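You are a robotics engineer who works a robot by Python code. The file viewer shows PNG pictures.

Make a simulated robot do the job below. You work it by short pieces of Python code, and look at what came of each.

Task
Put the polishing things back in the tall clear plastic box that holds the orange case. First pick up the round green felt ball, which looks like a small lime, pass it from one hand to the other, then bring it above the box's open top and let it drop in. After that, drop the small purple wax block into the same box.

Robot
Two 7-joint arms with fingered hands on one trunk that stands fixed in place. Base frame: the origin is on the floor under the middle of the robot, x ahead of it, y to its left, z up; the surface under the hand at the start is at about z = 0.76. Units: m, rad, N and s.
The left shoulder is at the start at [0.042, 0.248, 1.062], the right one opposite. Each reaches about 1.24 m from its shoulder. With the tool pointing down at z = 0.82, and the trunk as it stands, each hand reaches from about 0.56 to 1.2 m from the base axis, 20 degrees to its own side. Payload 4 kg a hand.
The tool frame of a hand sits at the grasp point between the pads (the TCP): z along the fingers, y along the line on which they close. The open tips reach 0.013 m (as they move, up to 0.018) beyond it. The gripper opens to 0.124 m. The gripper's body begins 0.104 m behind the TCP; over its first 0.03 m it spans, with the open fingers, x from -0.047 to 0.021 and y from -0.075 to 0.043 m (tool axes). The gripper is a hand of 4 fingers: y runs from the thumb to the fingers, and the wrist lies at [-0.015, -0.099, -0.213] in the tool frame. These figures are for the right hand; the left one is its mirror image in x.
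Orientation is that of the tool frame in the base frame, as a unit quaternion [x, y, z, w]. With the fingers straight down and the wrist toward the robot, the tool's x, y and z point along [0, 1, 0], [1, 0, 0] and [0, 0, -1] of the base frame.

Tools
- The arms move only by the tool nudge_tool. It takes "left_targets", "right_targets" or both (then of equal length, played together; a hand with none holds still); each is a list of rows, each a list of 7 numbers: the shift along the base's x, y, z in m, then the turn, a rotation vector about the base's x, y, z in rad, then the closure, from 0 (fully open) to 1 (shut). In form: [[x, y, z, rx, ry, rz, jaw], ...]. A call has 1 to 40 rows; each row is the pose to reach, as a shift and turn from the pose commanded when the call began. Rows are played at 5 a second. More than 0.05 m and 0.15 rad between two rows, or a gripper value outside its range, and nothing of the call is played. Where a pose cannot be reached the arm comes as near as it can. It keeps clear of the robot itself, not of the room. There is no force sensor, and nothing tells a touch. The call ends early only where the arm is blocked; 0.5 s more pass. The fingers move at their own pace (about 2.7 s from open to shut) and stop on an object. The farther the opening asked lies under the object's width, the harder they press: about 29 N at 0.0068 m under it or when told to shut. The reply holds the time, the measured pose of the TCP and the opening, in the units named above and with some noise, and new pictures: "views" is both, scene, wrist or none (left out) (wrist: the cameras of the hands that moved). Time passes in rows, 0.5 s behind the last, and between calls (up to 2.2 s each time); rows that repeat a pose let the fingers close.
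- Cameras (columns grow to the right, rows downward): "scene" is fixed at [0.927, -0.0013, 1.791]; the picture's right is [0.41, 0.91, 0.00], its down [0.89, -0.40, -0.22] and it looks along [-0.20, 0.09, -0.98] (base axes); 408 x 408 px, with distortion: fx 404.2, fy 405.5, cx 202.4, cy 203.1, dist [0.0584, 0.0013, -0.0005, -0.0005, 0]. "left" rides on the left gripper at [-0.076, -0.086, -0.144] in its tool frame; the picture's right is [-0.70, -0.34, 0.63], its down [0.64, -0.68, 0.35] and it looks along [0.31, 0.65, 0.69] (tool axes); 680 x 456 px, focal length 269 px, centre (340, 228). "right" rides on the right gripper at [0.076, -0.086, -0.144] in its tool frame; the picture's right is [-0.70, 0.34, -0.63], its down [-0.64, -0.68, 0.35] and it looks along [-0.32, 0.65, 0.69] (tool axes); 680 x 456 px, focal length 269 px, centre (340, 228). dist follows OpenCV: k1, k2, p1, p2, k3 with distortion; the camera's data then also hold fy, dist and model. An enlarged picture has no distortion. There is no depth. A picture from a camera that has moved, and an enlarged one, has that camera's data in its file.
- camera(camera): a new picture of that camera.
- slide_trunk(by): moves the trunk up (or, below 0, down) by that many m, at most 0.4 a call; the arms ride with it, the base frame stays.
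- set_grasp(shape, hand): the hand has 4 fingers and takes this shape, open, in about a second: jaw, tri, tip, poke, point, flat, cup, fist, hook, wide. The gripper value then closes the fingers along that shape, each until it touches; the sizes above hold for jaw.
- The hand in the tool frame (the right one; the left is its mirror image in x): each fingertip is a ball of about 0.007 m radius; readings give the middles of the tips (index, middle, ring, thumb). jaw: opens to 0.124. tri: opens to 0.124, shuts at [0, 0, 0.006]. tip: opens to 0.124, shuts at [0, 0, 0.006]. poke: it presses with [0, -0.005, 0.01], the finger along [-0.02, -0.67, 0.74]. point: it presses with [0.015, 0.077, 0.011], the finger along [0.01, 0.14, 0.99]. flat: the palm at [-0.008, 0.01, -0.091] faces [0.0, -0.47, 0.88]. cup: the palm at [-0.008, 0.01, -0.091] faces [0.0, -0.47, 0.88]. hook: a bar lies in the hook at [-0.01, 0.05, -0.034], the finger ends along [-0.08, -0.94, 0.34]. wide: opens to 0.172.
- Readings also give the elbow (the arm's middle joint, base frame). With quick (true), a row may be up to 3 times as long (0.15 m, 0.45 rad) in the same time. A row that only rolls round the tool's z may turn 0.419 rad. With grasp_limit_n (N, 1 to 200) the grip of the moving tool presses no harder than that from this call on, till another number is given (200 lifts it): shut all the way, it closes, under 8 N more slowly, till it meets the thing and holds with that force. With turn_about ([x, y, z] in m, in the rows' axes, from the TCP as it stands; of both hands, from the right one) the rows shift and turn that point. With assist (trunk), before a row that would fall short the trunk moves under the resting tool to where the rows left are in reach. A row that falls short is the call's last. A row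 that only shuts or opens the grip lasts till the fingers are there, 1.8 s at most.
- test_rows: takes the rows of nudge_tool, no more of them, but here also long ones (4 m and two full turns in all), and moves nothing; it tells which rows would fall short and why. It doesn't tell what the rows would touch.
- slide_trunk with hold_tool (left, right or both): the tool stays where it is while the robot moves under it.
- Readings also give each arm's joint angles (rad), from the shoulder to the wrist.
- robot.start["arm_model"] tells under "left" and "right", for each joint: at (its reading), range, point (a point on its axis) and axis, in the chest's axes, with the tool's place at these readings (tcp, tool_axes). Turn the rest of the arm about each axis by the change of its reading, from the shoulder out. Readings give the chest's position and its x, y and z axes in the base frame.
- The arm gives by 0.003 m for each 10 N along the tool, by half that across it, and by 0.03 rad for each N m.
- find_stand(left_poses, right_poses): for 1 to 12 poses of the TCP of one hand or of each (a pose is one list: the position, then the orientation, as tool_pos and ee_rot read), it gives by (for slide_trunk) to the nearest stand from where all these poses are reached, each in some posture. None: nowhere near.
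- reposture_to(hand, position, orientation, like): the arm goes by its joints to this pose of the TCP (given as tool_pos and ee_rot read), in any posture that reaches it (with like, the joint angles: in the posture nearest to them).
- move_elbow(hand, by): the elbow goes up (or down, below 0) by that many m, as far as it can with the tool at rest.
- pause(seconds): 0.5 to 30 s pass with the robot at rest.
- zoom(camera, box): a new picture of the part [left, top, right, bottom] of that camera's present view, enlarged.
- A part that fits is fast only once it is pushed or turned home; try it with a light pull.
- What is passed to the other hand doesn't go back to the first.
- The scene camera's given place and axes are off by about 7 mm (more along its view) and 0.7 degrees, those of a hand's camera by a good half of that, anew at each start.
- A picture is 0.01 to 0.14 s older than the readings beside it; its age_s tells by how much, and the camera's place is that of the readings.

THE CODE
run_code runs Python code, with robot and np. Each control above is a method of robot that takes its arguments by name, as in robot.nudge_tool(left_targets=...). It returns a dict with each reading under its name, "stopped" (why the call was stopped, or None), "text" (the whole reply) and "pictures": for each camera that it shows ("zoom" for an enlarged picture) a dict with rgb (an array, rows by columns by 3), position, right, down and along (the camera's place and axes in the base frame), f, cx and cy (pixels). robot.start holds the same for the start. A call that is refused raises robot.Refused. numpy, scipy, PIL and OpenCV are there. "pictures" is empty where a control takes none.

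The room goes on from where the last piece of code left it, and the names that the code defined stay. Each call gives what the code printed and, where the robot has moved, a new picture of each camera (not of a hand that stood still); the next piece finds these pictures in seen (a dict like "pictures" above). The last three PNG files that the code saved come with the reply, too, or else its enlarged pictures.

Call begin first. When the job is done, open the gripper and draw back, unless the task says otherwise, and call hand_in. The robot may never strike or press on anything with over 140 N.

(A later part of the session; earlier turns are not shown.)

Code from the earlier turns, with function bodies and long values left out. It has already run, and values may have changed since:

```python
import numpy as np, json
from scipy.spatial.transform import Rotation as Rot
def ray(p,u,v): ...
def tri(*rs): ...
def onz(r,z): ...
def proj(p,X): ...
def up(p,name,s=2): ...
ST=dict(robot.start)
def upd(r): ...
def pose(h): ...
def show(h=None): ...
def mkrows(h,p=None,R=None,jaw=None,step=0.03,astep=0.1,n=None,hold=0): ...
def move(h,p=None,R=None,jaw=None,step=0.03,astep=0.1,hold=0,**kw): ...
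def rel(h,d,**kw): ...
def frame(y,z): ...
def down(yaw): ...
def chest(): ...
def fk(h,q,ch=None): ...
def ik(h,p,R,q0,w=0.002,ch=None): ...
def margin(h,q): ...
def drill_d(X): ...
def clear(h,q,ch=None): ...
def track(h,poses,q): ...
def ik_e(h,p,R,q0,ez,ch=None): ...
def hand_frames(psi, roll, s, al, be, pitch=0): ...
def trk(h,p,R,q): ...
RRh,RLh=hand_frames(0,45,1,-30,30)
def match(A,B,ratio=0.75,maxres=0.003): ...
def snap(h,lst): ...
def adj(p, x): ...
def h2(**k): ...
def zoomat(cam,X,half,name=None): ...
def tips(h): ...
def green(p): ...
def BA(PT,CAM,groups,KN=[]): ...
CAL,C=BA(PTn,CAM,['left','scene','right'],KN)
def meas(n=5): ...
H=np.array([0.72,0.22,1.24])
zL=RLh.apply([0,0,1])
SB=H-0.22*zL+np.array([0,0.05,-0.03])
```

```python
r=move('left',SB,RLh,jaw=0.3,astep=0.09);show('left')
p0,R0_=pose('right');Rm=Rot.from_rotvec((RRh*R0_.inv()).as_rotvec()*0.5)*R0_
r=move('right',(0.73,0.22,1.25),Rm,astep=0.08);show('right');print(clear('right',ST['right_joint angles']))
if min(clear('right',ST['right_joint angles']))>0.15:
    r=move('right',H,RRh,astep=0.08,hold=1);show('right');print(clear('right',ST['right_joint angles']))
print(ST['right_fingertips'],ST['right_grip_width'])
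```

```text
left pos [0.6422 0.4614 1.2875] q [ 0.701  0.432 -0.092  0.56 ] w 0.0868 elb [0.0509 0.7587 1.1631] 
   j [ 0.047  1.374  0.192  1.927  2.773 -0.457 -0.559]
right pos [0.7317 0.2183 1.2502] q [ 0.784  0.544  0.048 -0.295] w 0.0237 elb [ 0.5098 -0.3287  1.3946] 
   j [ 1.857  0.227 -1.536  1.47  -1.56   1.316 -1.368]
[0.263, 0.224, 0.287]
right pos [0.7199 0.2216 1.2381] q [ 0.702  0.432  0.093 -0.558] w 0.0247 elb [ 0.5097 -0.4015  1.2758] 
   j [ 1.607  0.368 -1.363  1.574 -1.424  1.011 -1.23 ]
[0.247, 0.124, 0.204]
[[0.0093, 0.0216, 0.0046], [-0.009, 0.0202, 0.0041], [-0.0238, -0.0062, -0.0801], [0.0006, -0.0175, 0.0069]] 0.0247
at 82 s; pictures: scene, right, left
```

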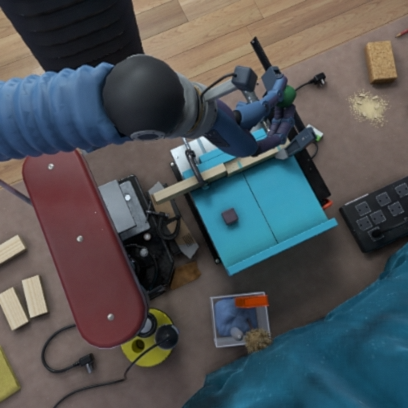

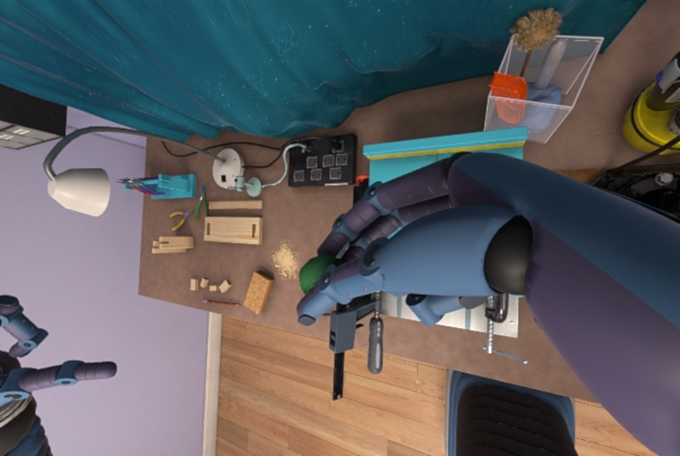

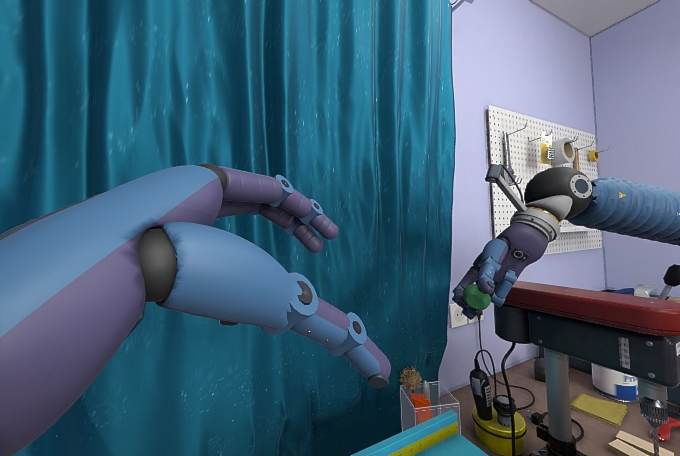

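```python
o,d=ray(adj(seen['left'],CAL['left']),673,275)
print([o+d*(y-o[1])/d[1] for y in (-0.2,-0.24,-0.28)])
r=upd(robot.move_elbow(hand='right',by=0.15));show('right');print(clear('right',ST['right_joint angles']))
r=move('left',H-0.11*zL,RLh,step=0.025,hold=1);show('left')
Za=zoomat('right',pose('right')[0],90,'a.png')
Zb=zoomat('left',pose('right')[0],60,'b.png')
Zs=zoomat('scene',pose('right')[0],40,'c.png')
print(ST['right_fingertips'],ST['right_grip_width'])
for Z,g in ((Za,'right'),(Zb,'left'),(Zs,'scene')):
    print(g,'pred',[2*proj(adj(Z,CAL[g]),t) for t in tips('right')[[0,1,3]]], 2*proj(adj(Z,CAL[g]),pose('right')[0]))
```

```text
[array([ 0.6538, -0.2   ,  1.2321]), array([ 0.663 , -0.24  ,  1.2272]), array([ 0.6723, -0.28  ,  1.2223])]
right pos [0.7199 0.2192 1.2384] q [ 0.702  0.43   0.093 -0.56 ] w 0.0242 elb [ 0.4813 -0.396   1.4258] 
   j [ 1.948  0.361 -1.833  1.574 -0.988  0.686 -1.395]
[0.334, 0.187, 0.203]
left pos [0.6794 0.3127 1.2791] q [ 0.701  0.431 -0.092  0.56 ] w 0.0868 elb [0.1399 0.7409 1.1465] 
   j [ 0.712  1.286 -0.504  2.049  2.264 -0.204 -0.099]
[[0.0091, 0.0207, 0.005], [-0.0087, 0.0212, 0.0057], [-0.0238, -0.0062, -0.0801], [-0.0008, -0.0178, 0.0071]] 0.0245
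right pred [array([686.0162, 286.3979]), array([773.8794, 363.5677]), array([615.2025, 576.8156])] [699.9911 441.7436]
left pred [array([468.3316, 520.9556]), array([578.0505, 625.3031]), array([662.6998, 419.7461])] [614.6125 461.1003]
scene pred [array([499.8836, 488.7267]), array([398.7094, 483.4638]), array([400.7339, 226.8305])] [401.0644 368.1872]
at 86 s; pictures: scene, left, a.png, b.png, c.png
```

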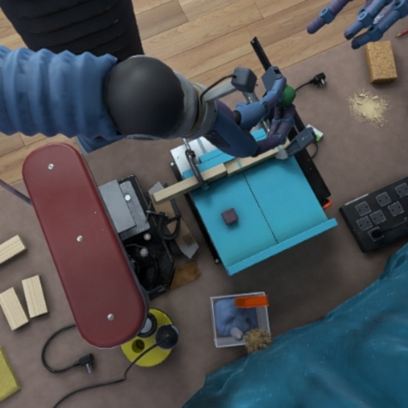

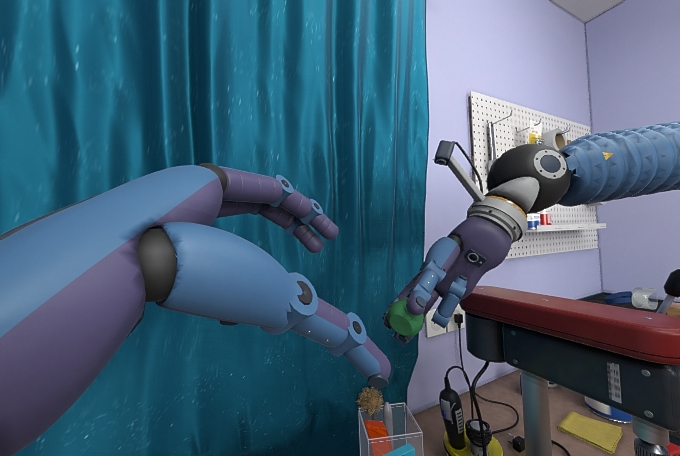

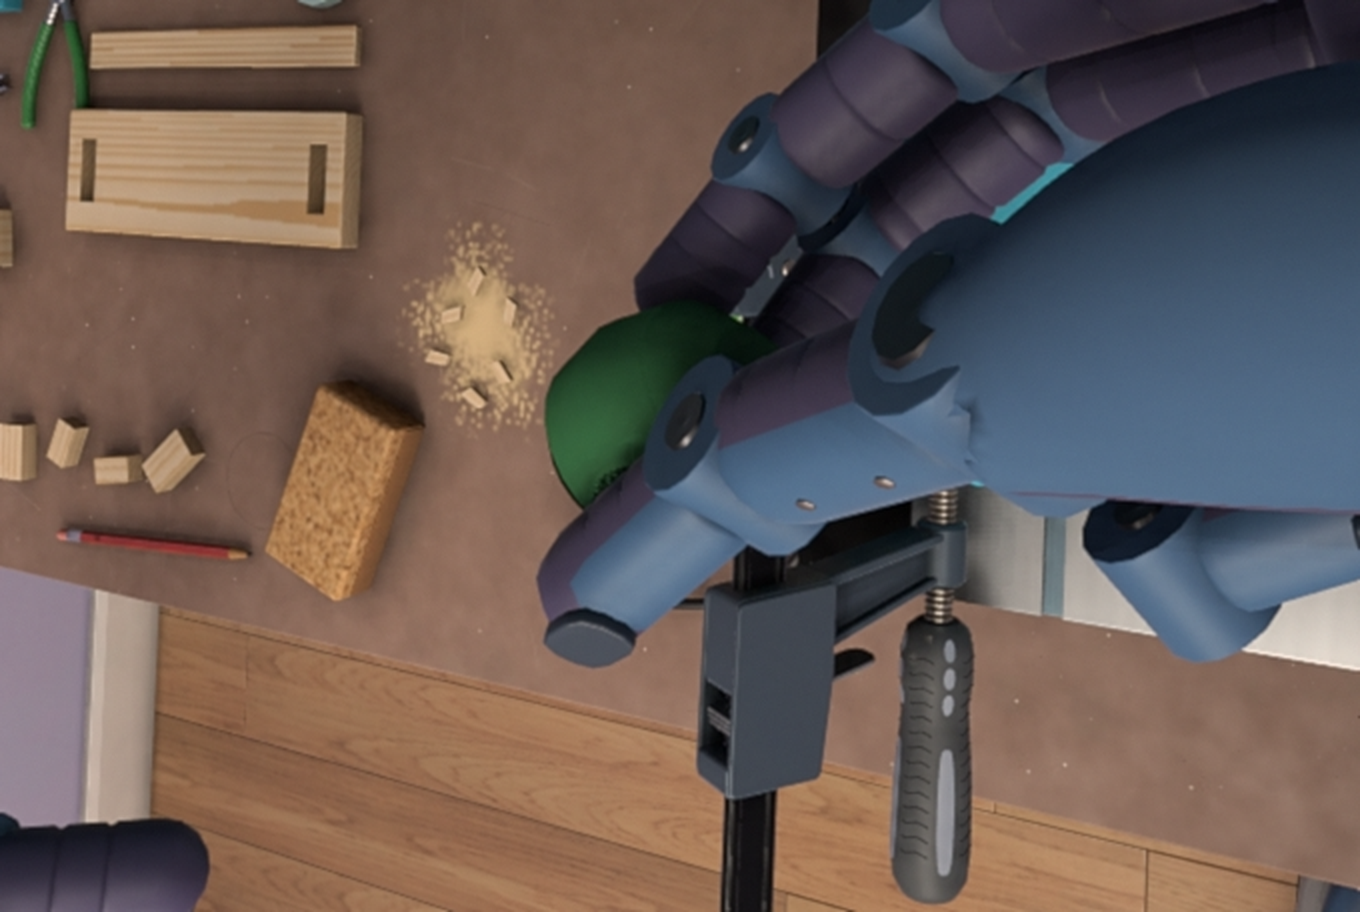

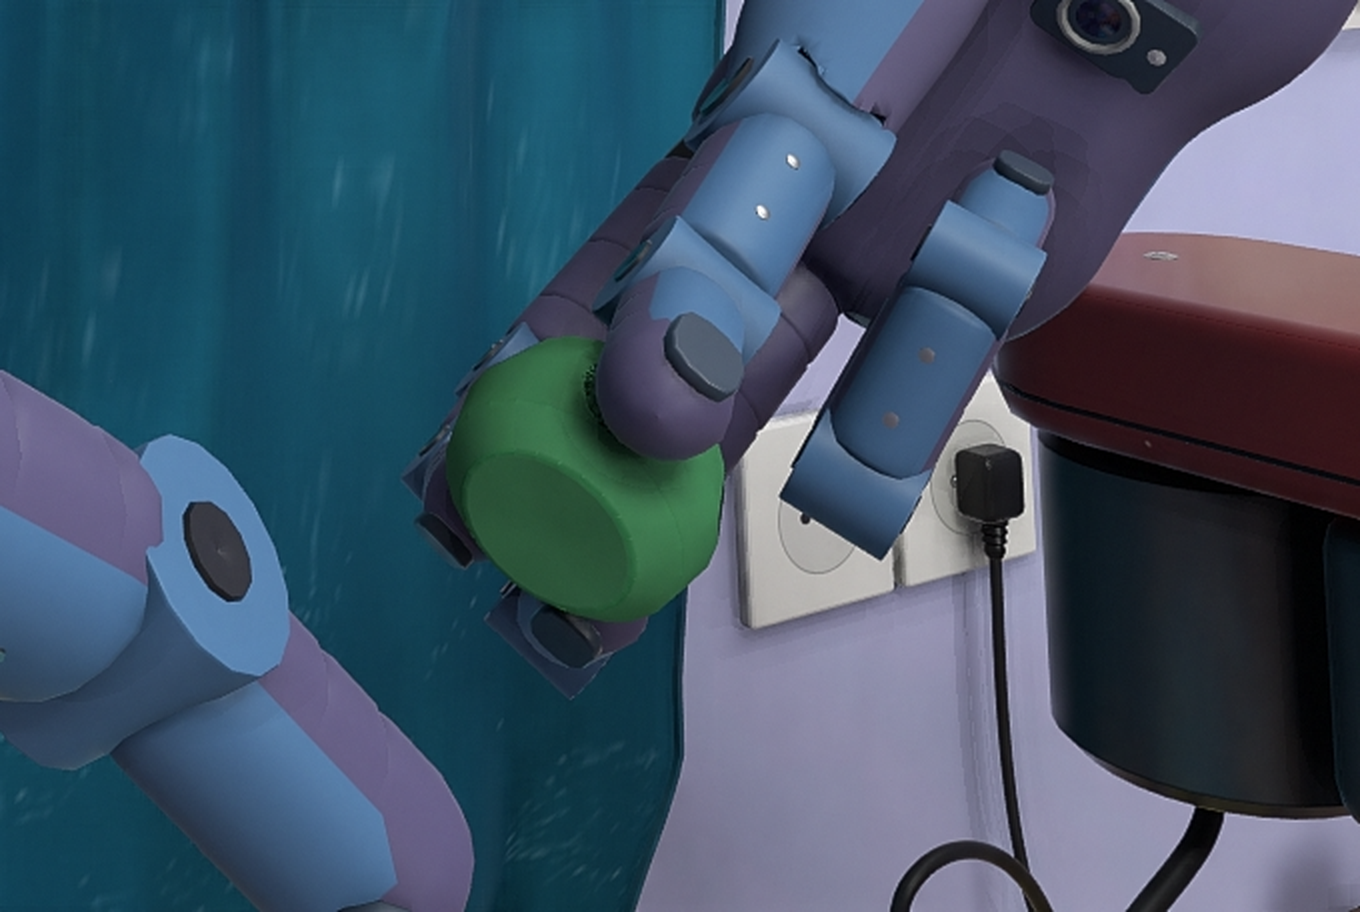

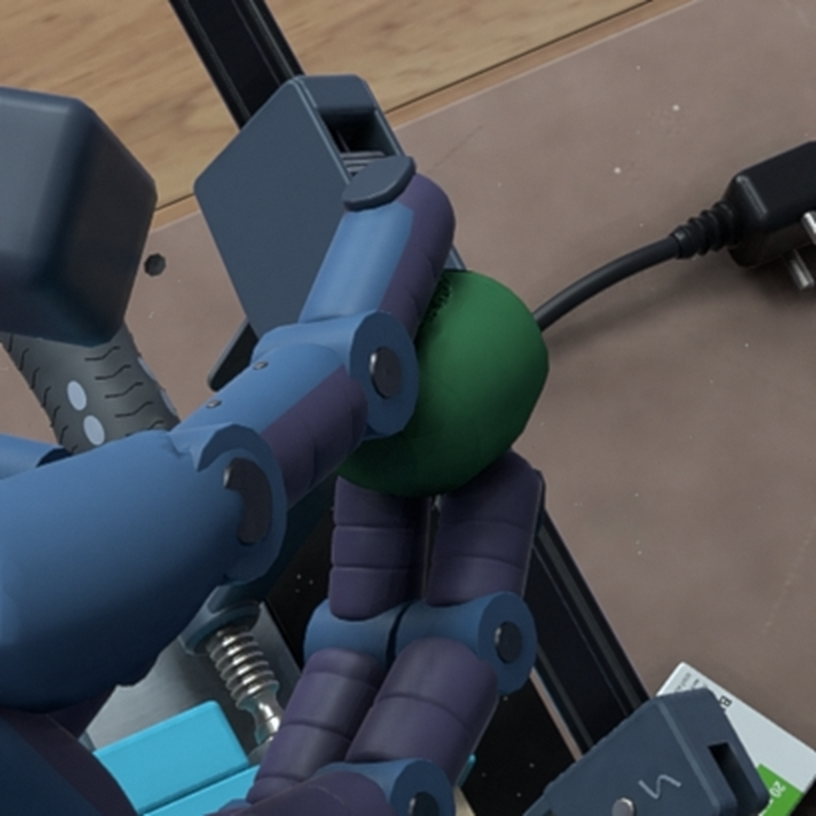

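```python
rs=[ray(adj(Za,CAL['right']),680/2,432/2),ray(adj(Zb,CAL['left']),585/2,480/2),ray(adj(Zs,CAL['scene']),432/2,380/2)]
B,res=tri(*rs);pR,RR=pose('right');print(B,res,RR.inv().apply(B-pR))
print(RR.inv().apply(tri(rs[0],rs[1])[0]-pR),RR.inv().apply(tri(rs[1],rs[2])[0]-pR),RR.inv().apply(tri(rs[0],rs[2])[0]-pR))
TL=B-RLh.apply([0,0.001,0.003])
r=move('left',TL-0.035*zL,RLh,jaw=0.4,step=0.015,hold=1,grasp_limit_n=10);show('left')
def three(X):
    global Za,Zb,Zs
    Za=zoomat('right',X,90,'a.png');Zb=zoomat('left',X,80,'b.png');Zs=zoomat('scene',X,40,'c.png')
    for Z,g in ((Za,'right'),(Zb,'left'),(Zs,'scene')):
        print(g,'pred Ltips',[(2*proj(adj(Z,CAL[g]),t)).round() for t in tips('left')[[0,1,3]]],'X',(2*proj(adj(Z,CAL[g]),X)).round())
three(B)
```

```text
[0.7205 0.2253 1.2373] [0.0009, 0.0003, 0.0011] [0.0015 0.0025 0.0037]
[0.0013 0.0017 0.0039] [0.0018 0.0031 0.0032] [-0.0027  0.0066  0.0107]
left pos [0.7058 0.2593 1.2506] q [ 0.701  0.431 -0.092  0.56 ] w 0.075 elb [0.1875 0.7272 1.1531] 
   j [ 0.934  1.23  -0.806  2.042  2.077 -0.093  0.045]
right pred Ltips [array([269., 345.]), array([291., 244.]), array([577., 695.])] X [697. 438.]
left pred Ltips [array([390., 108.]), array([305., 192.]), array([615., 795.])] X [615. 462.]
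scene pred Ltips [array([689., 209.]), array([760., 291.]), array([412., 112.])] X [397. 373.]
at 88 s; pictures: scene, left, a.png, b.png, c.png
```

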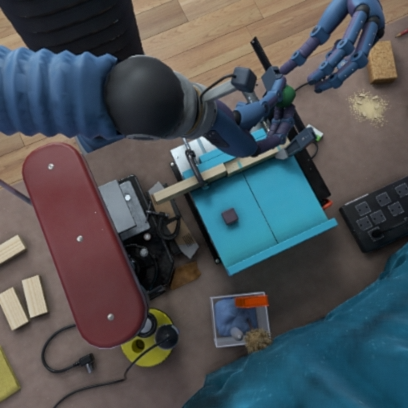

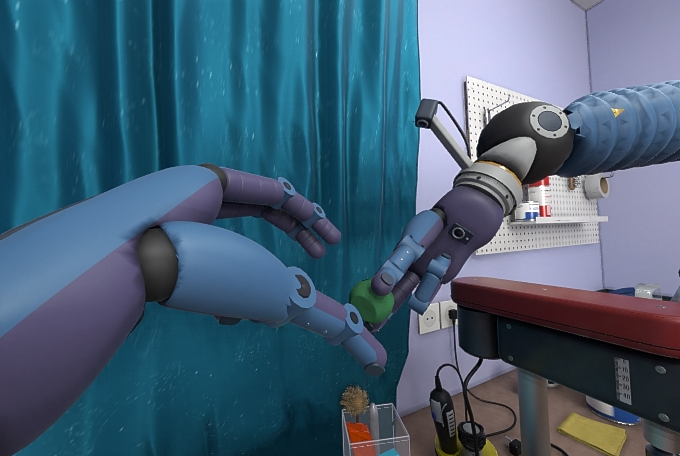

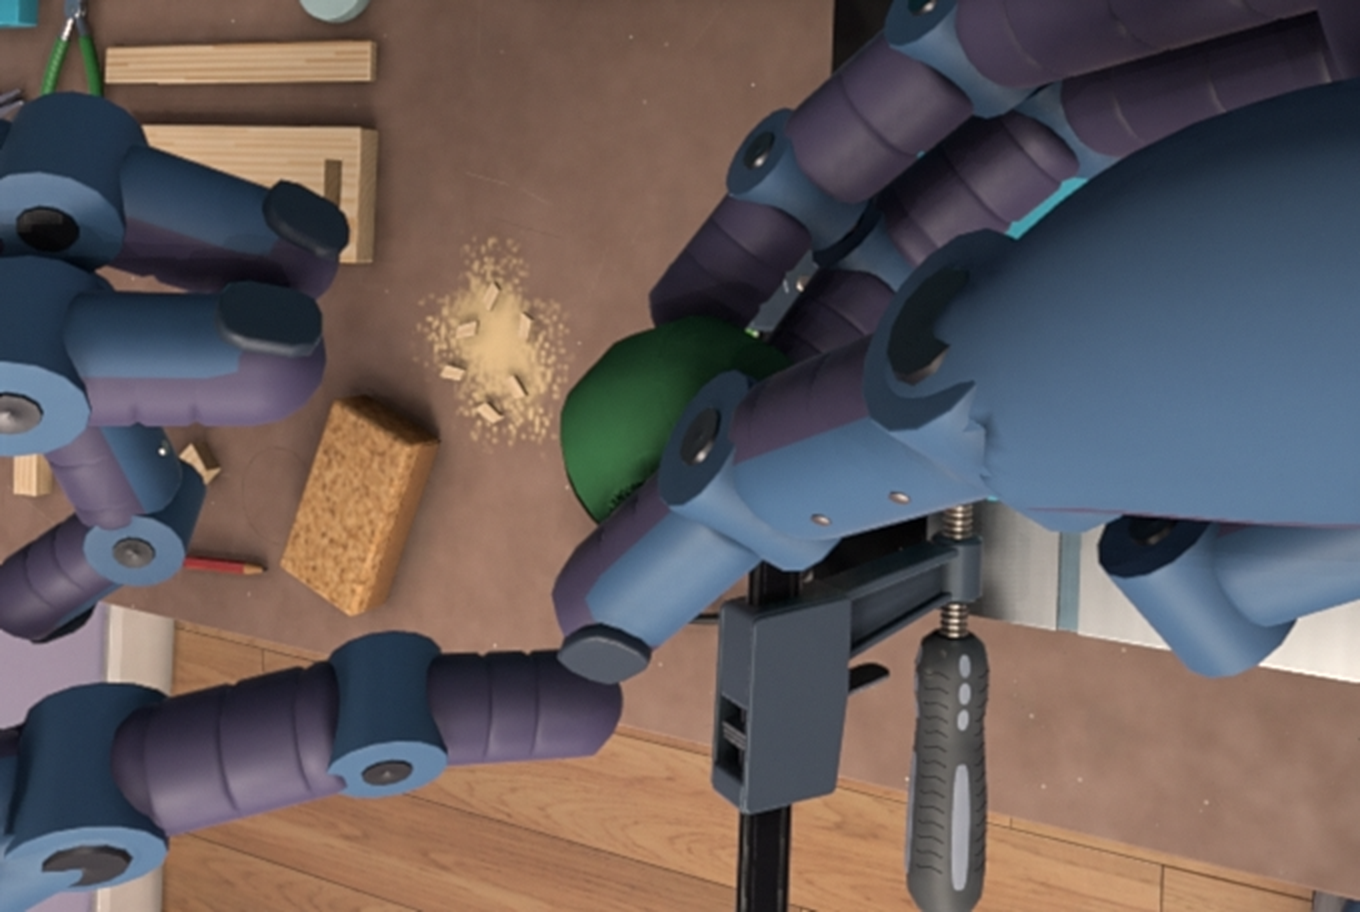

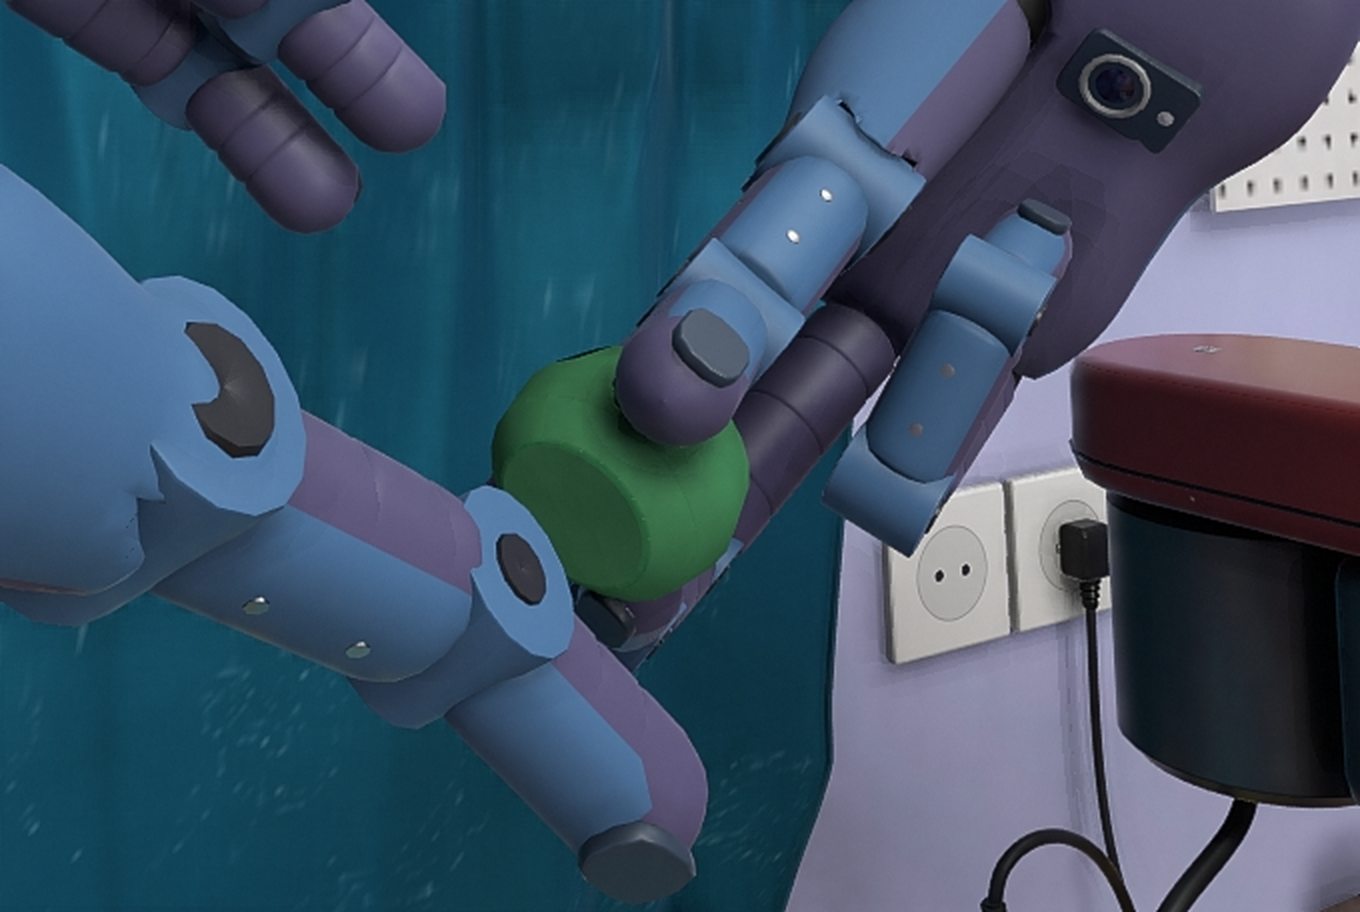

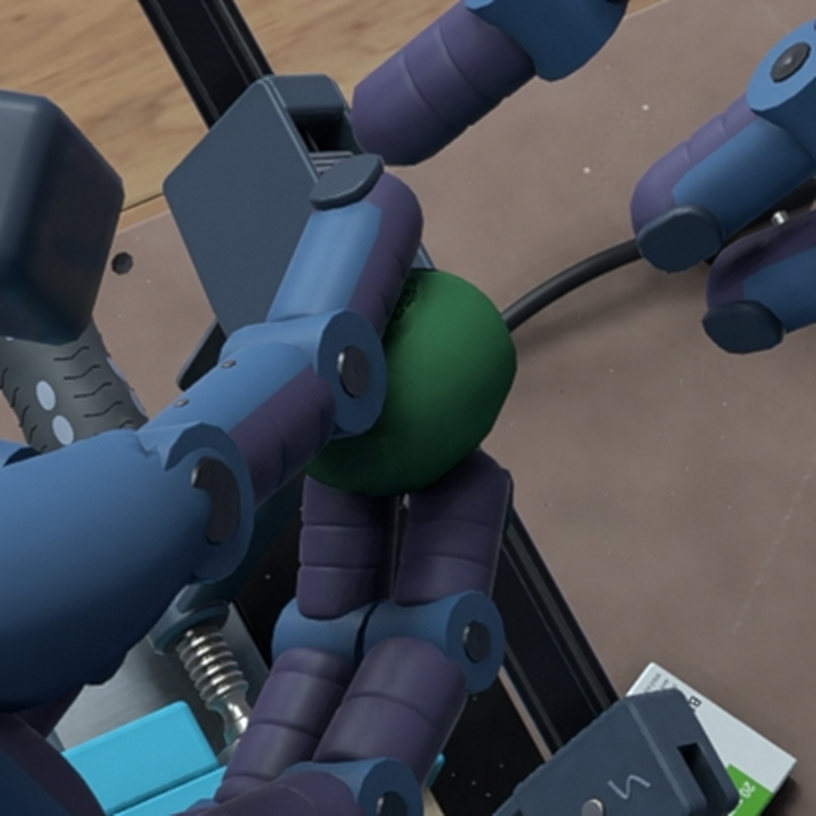

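```python
r=move('left',TL,RLh,step=0.008,hold=1);show('left')
if np.linalg.norm(pose('left')[0]-TL)>0.0012: r=move('left',TL,RLh,hold=1);show('left')
r=move('left',jaw=0.6,hold=1);print(ST['left_fingertips'],ST['left_grip_width'],ST['right_grip_width'])
print('TL',TL);three(B)
```

```text
left pos [0.7185 0.2286 1.2372] q [ 0.701  0.431 -0.092  0.561] w 0.0751 elb [0.2099 0.7239 1.1741] 
   j [ 1.133  1.213 -1.065  2.035  2.012  0.003  0.119]
[[-0.0093, 0.0309, 0.0045], [0.0086, 0.0294, 0.004], [0.0237, -0.0101, -0.068], [-0.0005, -0.0295, 0.0063]] 0.0466 0.0241
TL [0.7187 0.2279 1.2376]
right pred Ltips [array([608., 335.]), array([599., 242.]), array([767., 572.])] X [695. 440.]
left pred Ltips [array([569., 213.]), array([476., 305.]), array([711., 682.])] X [603. 457.]
scene pred Ltips [array([464., 382.]), array([539., 456.]), array([296., 322.])] X [397. 373.]
at 91 s; pictures: scene, left, a.png, b.png, c.png
```

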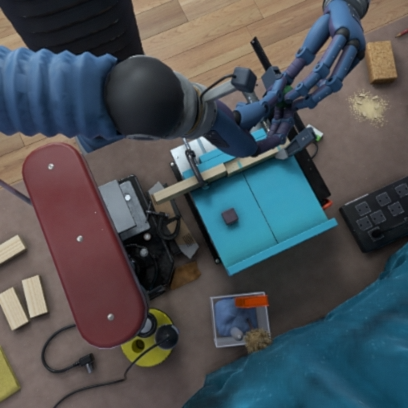

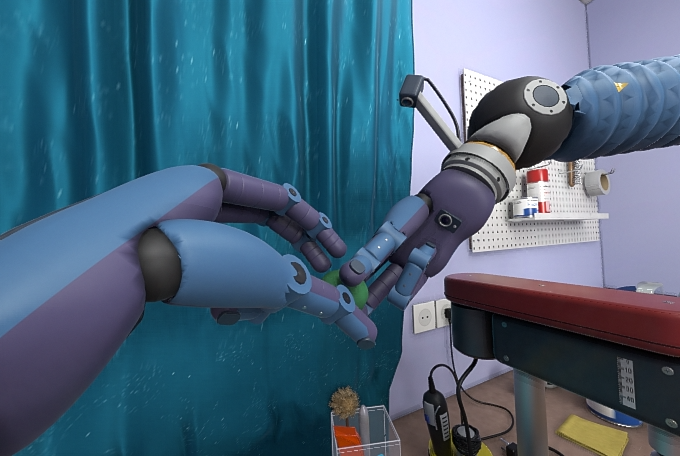

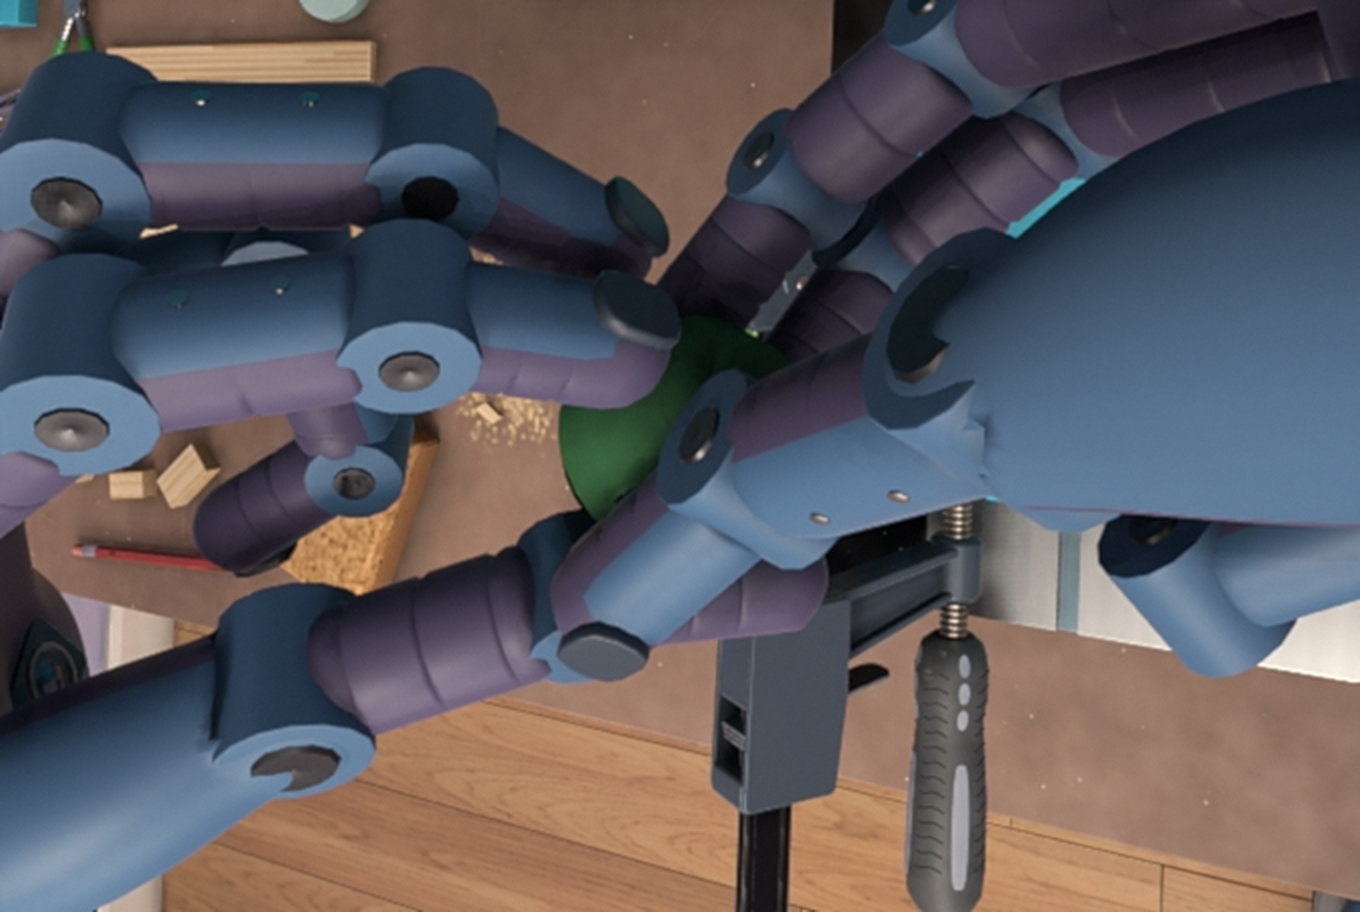

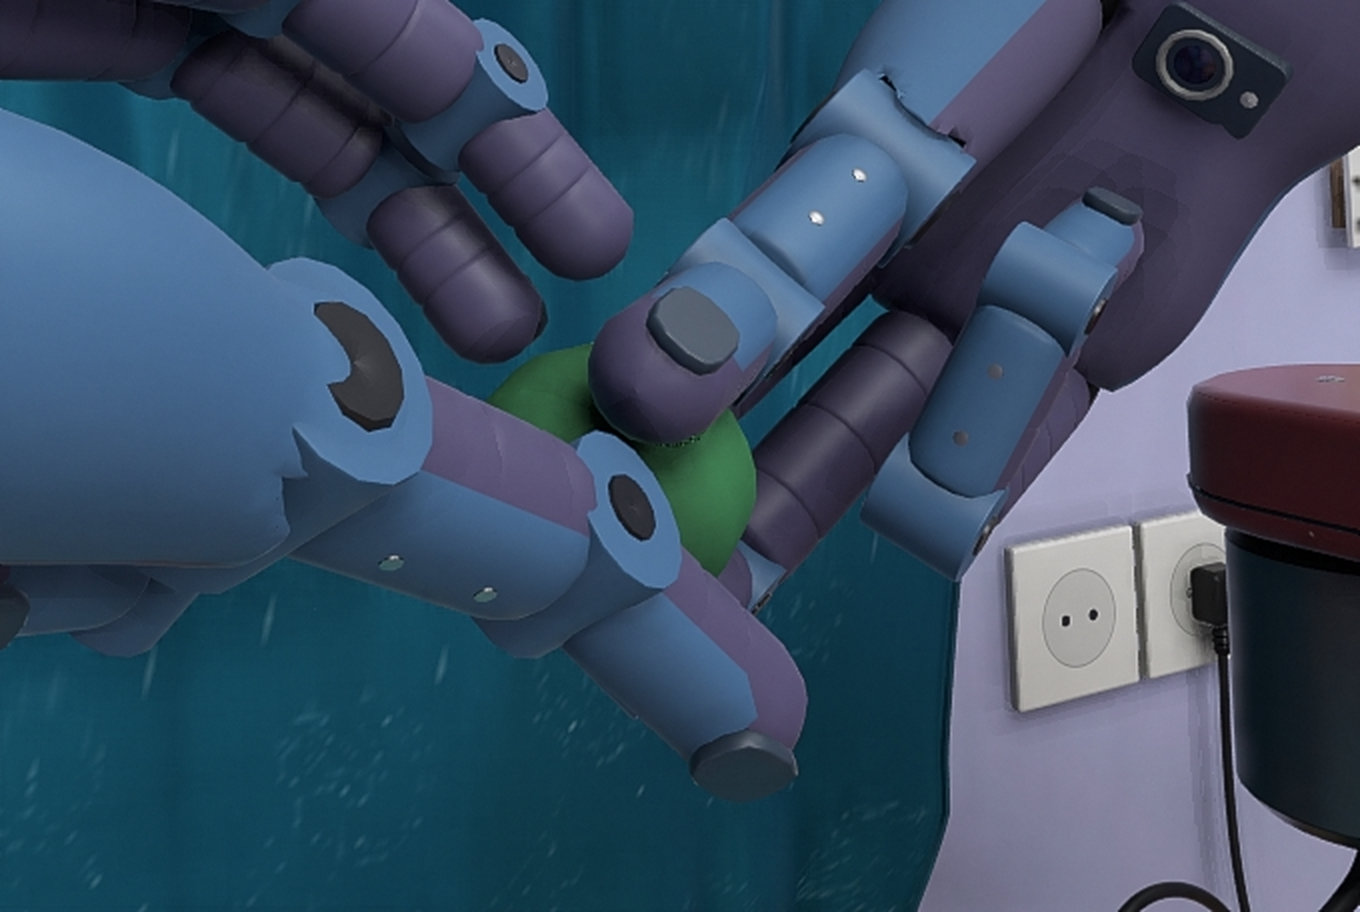

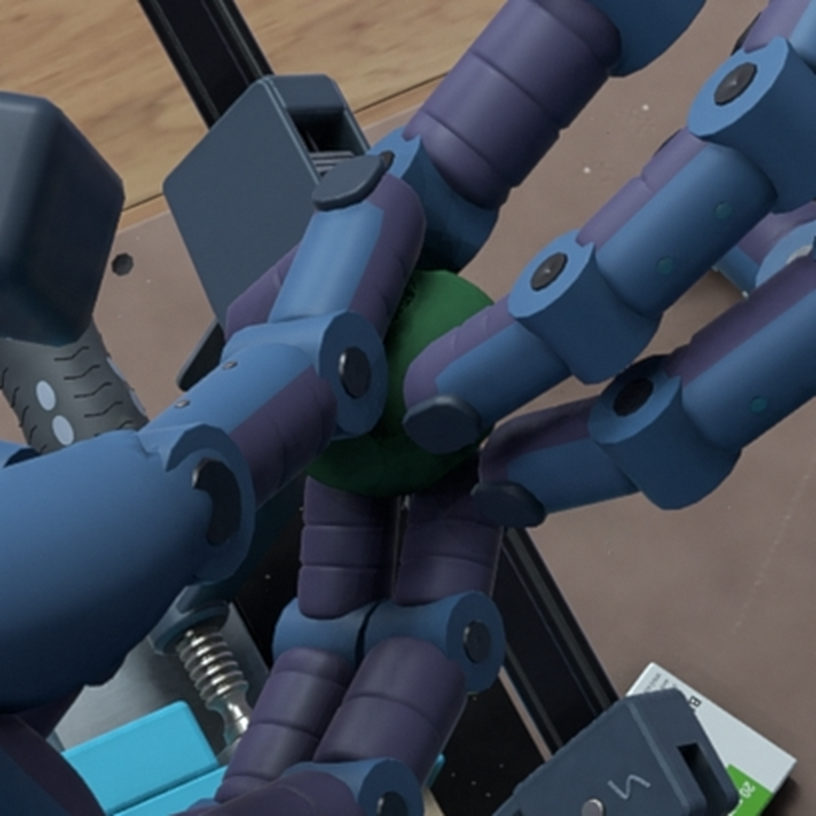

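```python
r=move('left',jaw=1.0,hold=3,grasp_limit_n=10);print(ST['left_fingertips'],ST['left_grip_width'],ST['right_fingertips'],ST['right_grip_width']);show()
three(B)
```

```text
[[-0.0075, 0.0185, 0.0034], [0.0092, 0.0198, 0.0055], [0.024, -0.0073, -0.0752], [-0.002, -0.0241, 0.0066]] 0.0297 [[0.0091, 0.0207, 0.005], [-0.0087, 0.0212, 0.0057], [-0.0238, -0.0062, -0.0801], [0.0, -0.0174, 0.0066]] 0.0237
left pos [0.7185 0.2301 1.2399] q [ 0.701  0.431 -0.093  0.561] w 0.0297 elb [0.2104 0.7217 1.1759] 
   j [ 1.138  1.216 -1.07   2.037  2.012  0.005  0.122]
right pos [0.719  0.2213 1.239 ] q [ 0.701  0.431  0.093 -0.561] w 0.0237 elb [ 0.4799 -0.4002  1.4276] 
   j [ 1.953  0.36  -1.831  1.574 -0.99   0.689 -1.389]
right pred Ltips [array([636., 397.]), array([638., 288.]), array([761., 558.])] X [699. 440.]
left pred Ltips [array([580., 291.]), array([497., 368.]), array([696., 628.])] X [600. 459.]
scene pred Ltips [array([438., 359.]), array([503., 448.]), array([308., 326.])] X [397. 373.]
at 93 s; pictures: scene, left, a.png, b.png, c.png
```

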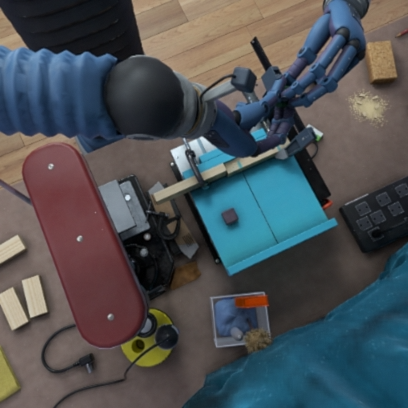

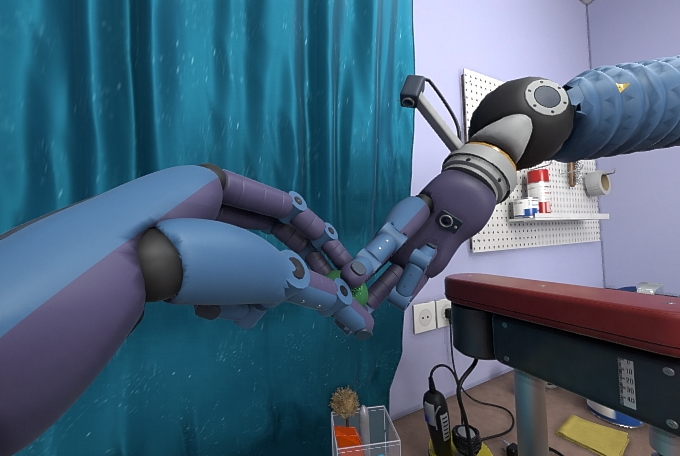

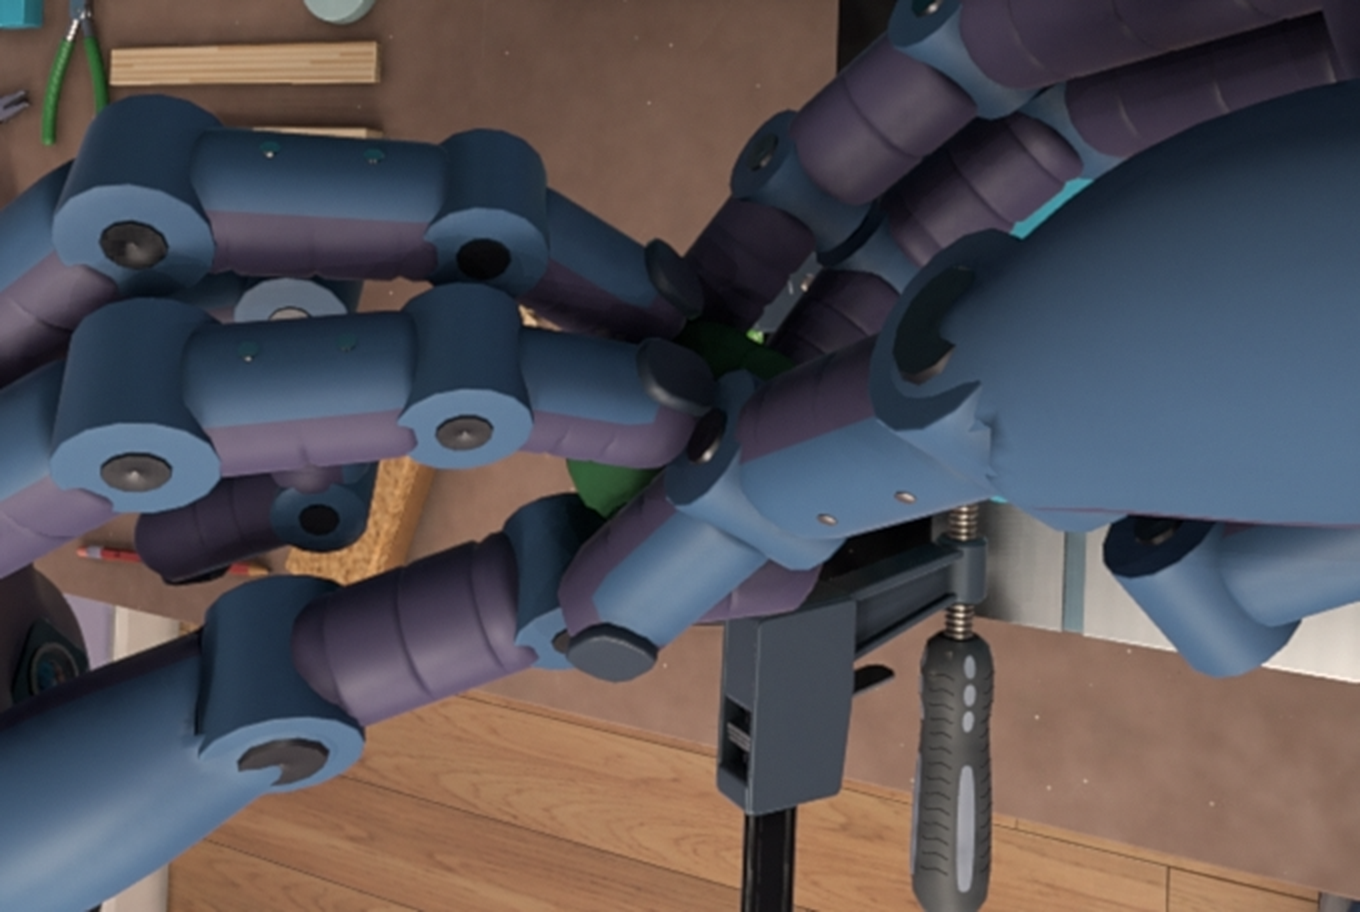

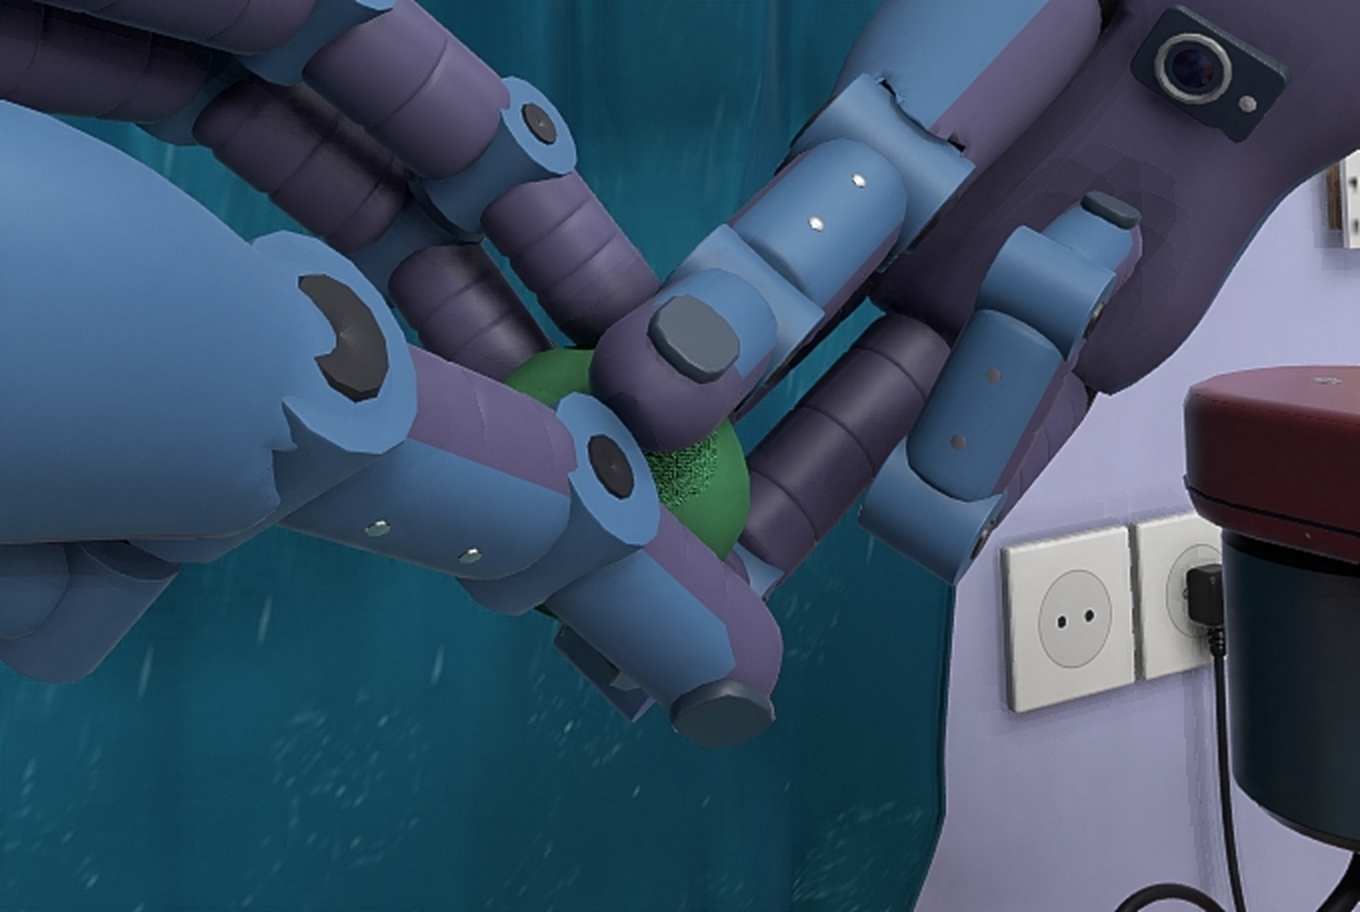

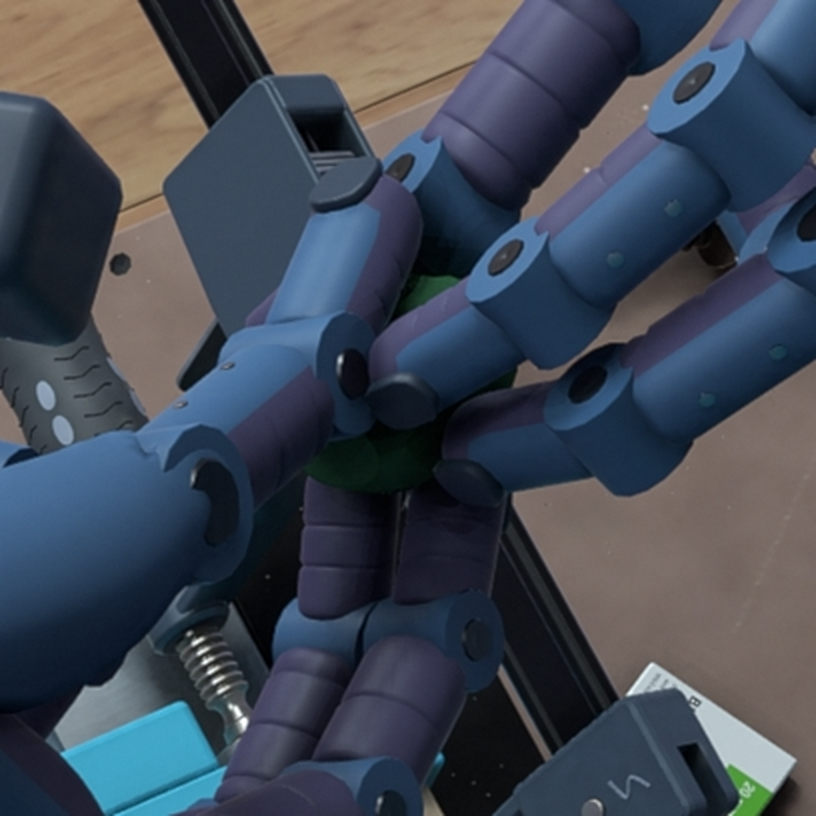

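```python
r=move('right',jaw=0.66,hold=2);print(ST['left_fingertips'],ST['left_grip_width'],ST['right_fingertips'],ST['right_grip_width'])
r=move('right',jaw=0.45,hold=2);print(ST['left_fingertips'],ST['left_grip_width'],ST['right_fingertips'],ST['right_grip_width'])
three(B)
```

```text
[[-0.0087, 0.016, 0.005], [0.0077, 0.0187, 0.0047], [0.024, -0.0059, -0.0798], [0.0, -0.0235, 0.0073]] 0.0262 [[0.0092, 0.0281, 0.0053], [-0.009, 0.0289, 0.005], [-0.0241, -0.0113, -0.0671], [-0.0002, -0.0291, 0.007]] 0.0435
[[-0.0087, 0.016, 0.005], [0.0077, 0.0187, 0.0047], [0.024, -0.0059, -0.0798], [0.0, -0.0235, 0.0073]] 0.0267 [[0.0088, 0.0415, 0.0054], [-0.0087, 0.0411, 0.0049], [-0.0241, -0.0113, -0.0671], [-0.0012, -0.0426, 0.0059]] 0.0691
right pred Ltips [array([662., 416.]), array([640., 305.]), array([765., 543.])] X [695. 440.]
left pred Ltips [array([608., 310.]), array([509., 372.]), array([691., 639.])] X [599. 460.]
scene pred Ltips [array([409., 362.]), array([490., 438.]), array([308., 342.])] X [397. 373.]
at 97 s; pictures: scene, right, a.png, b.png, c.png
```

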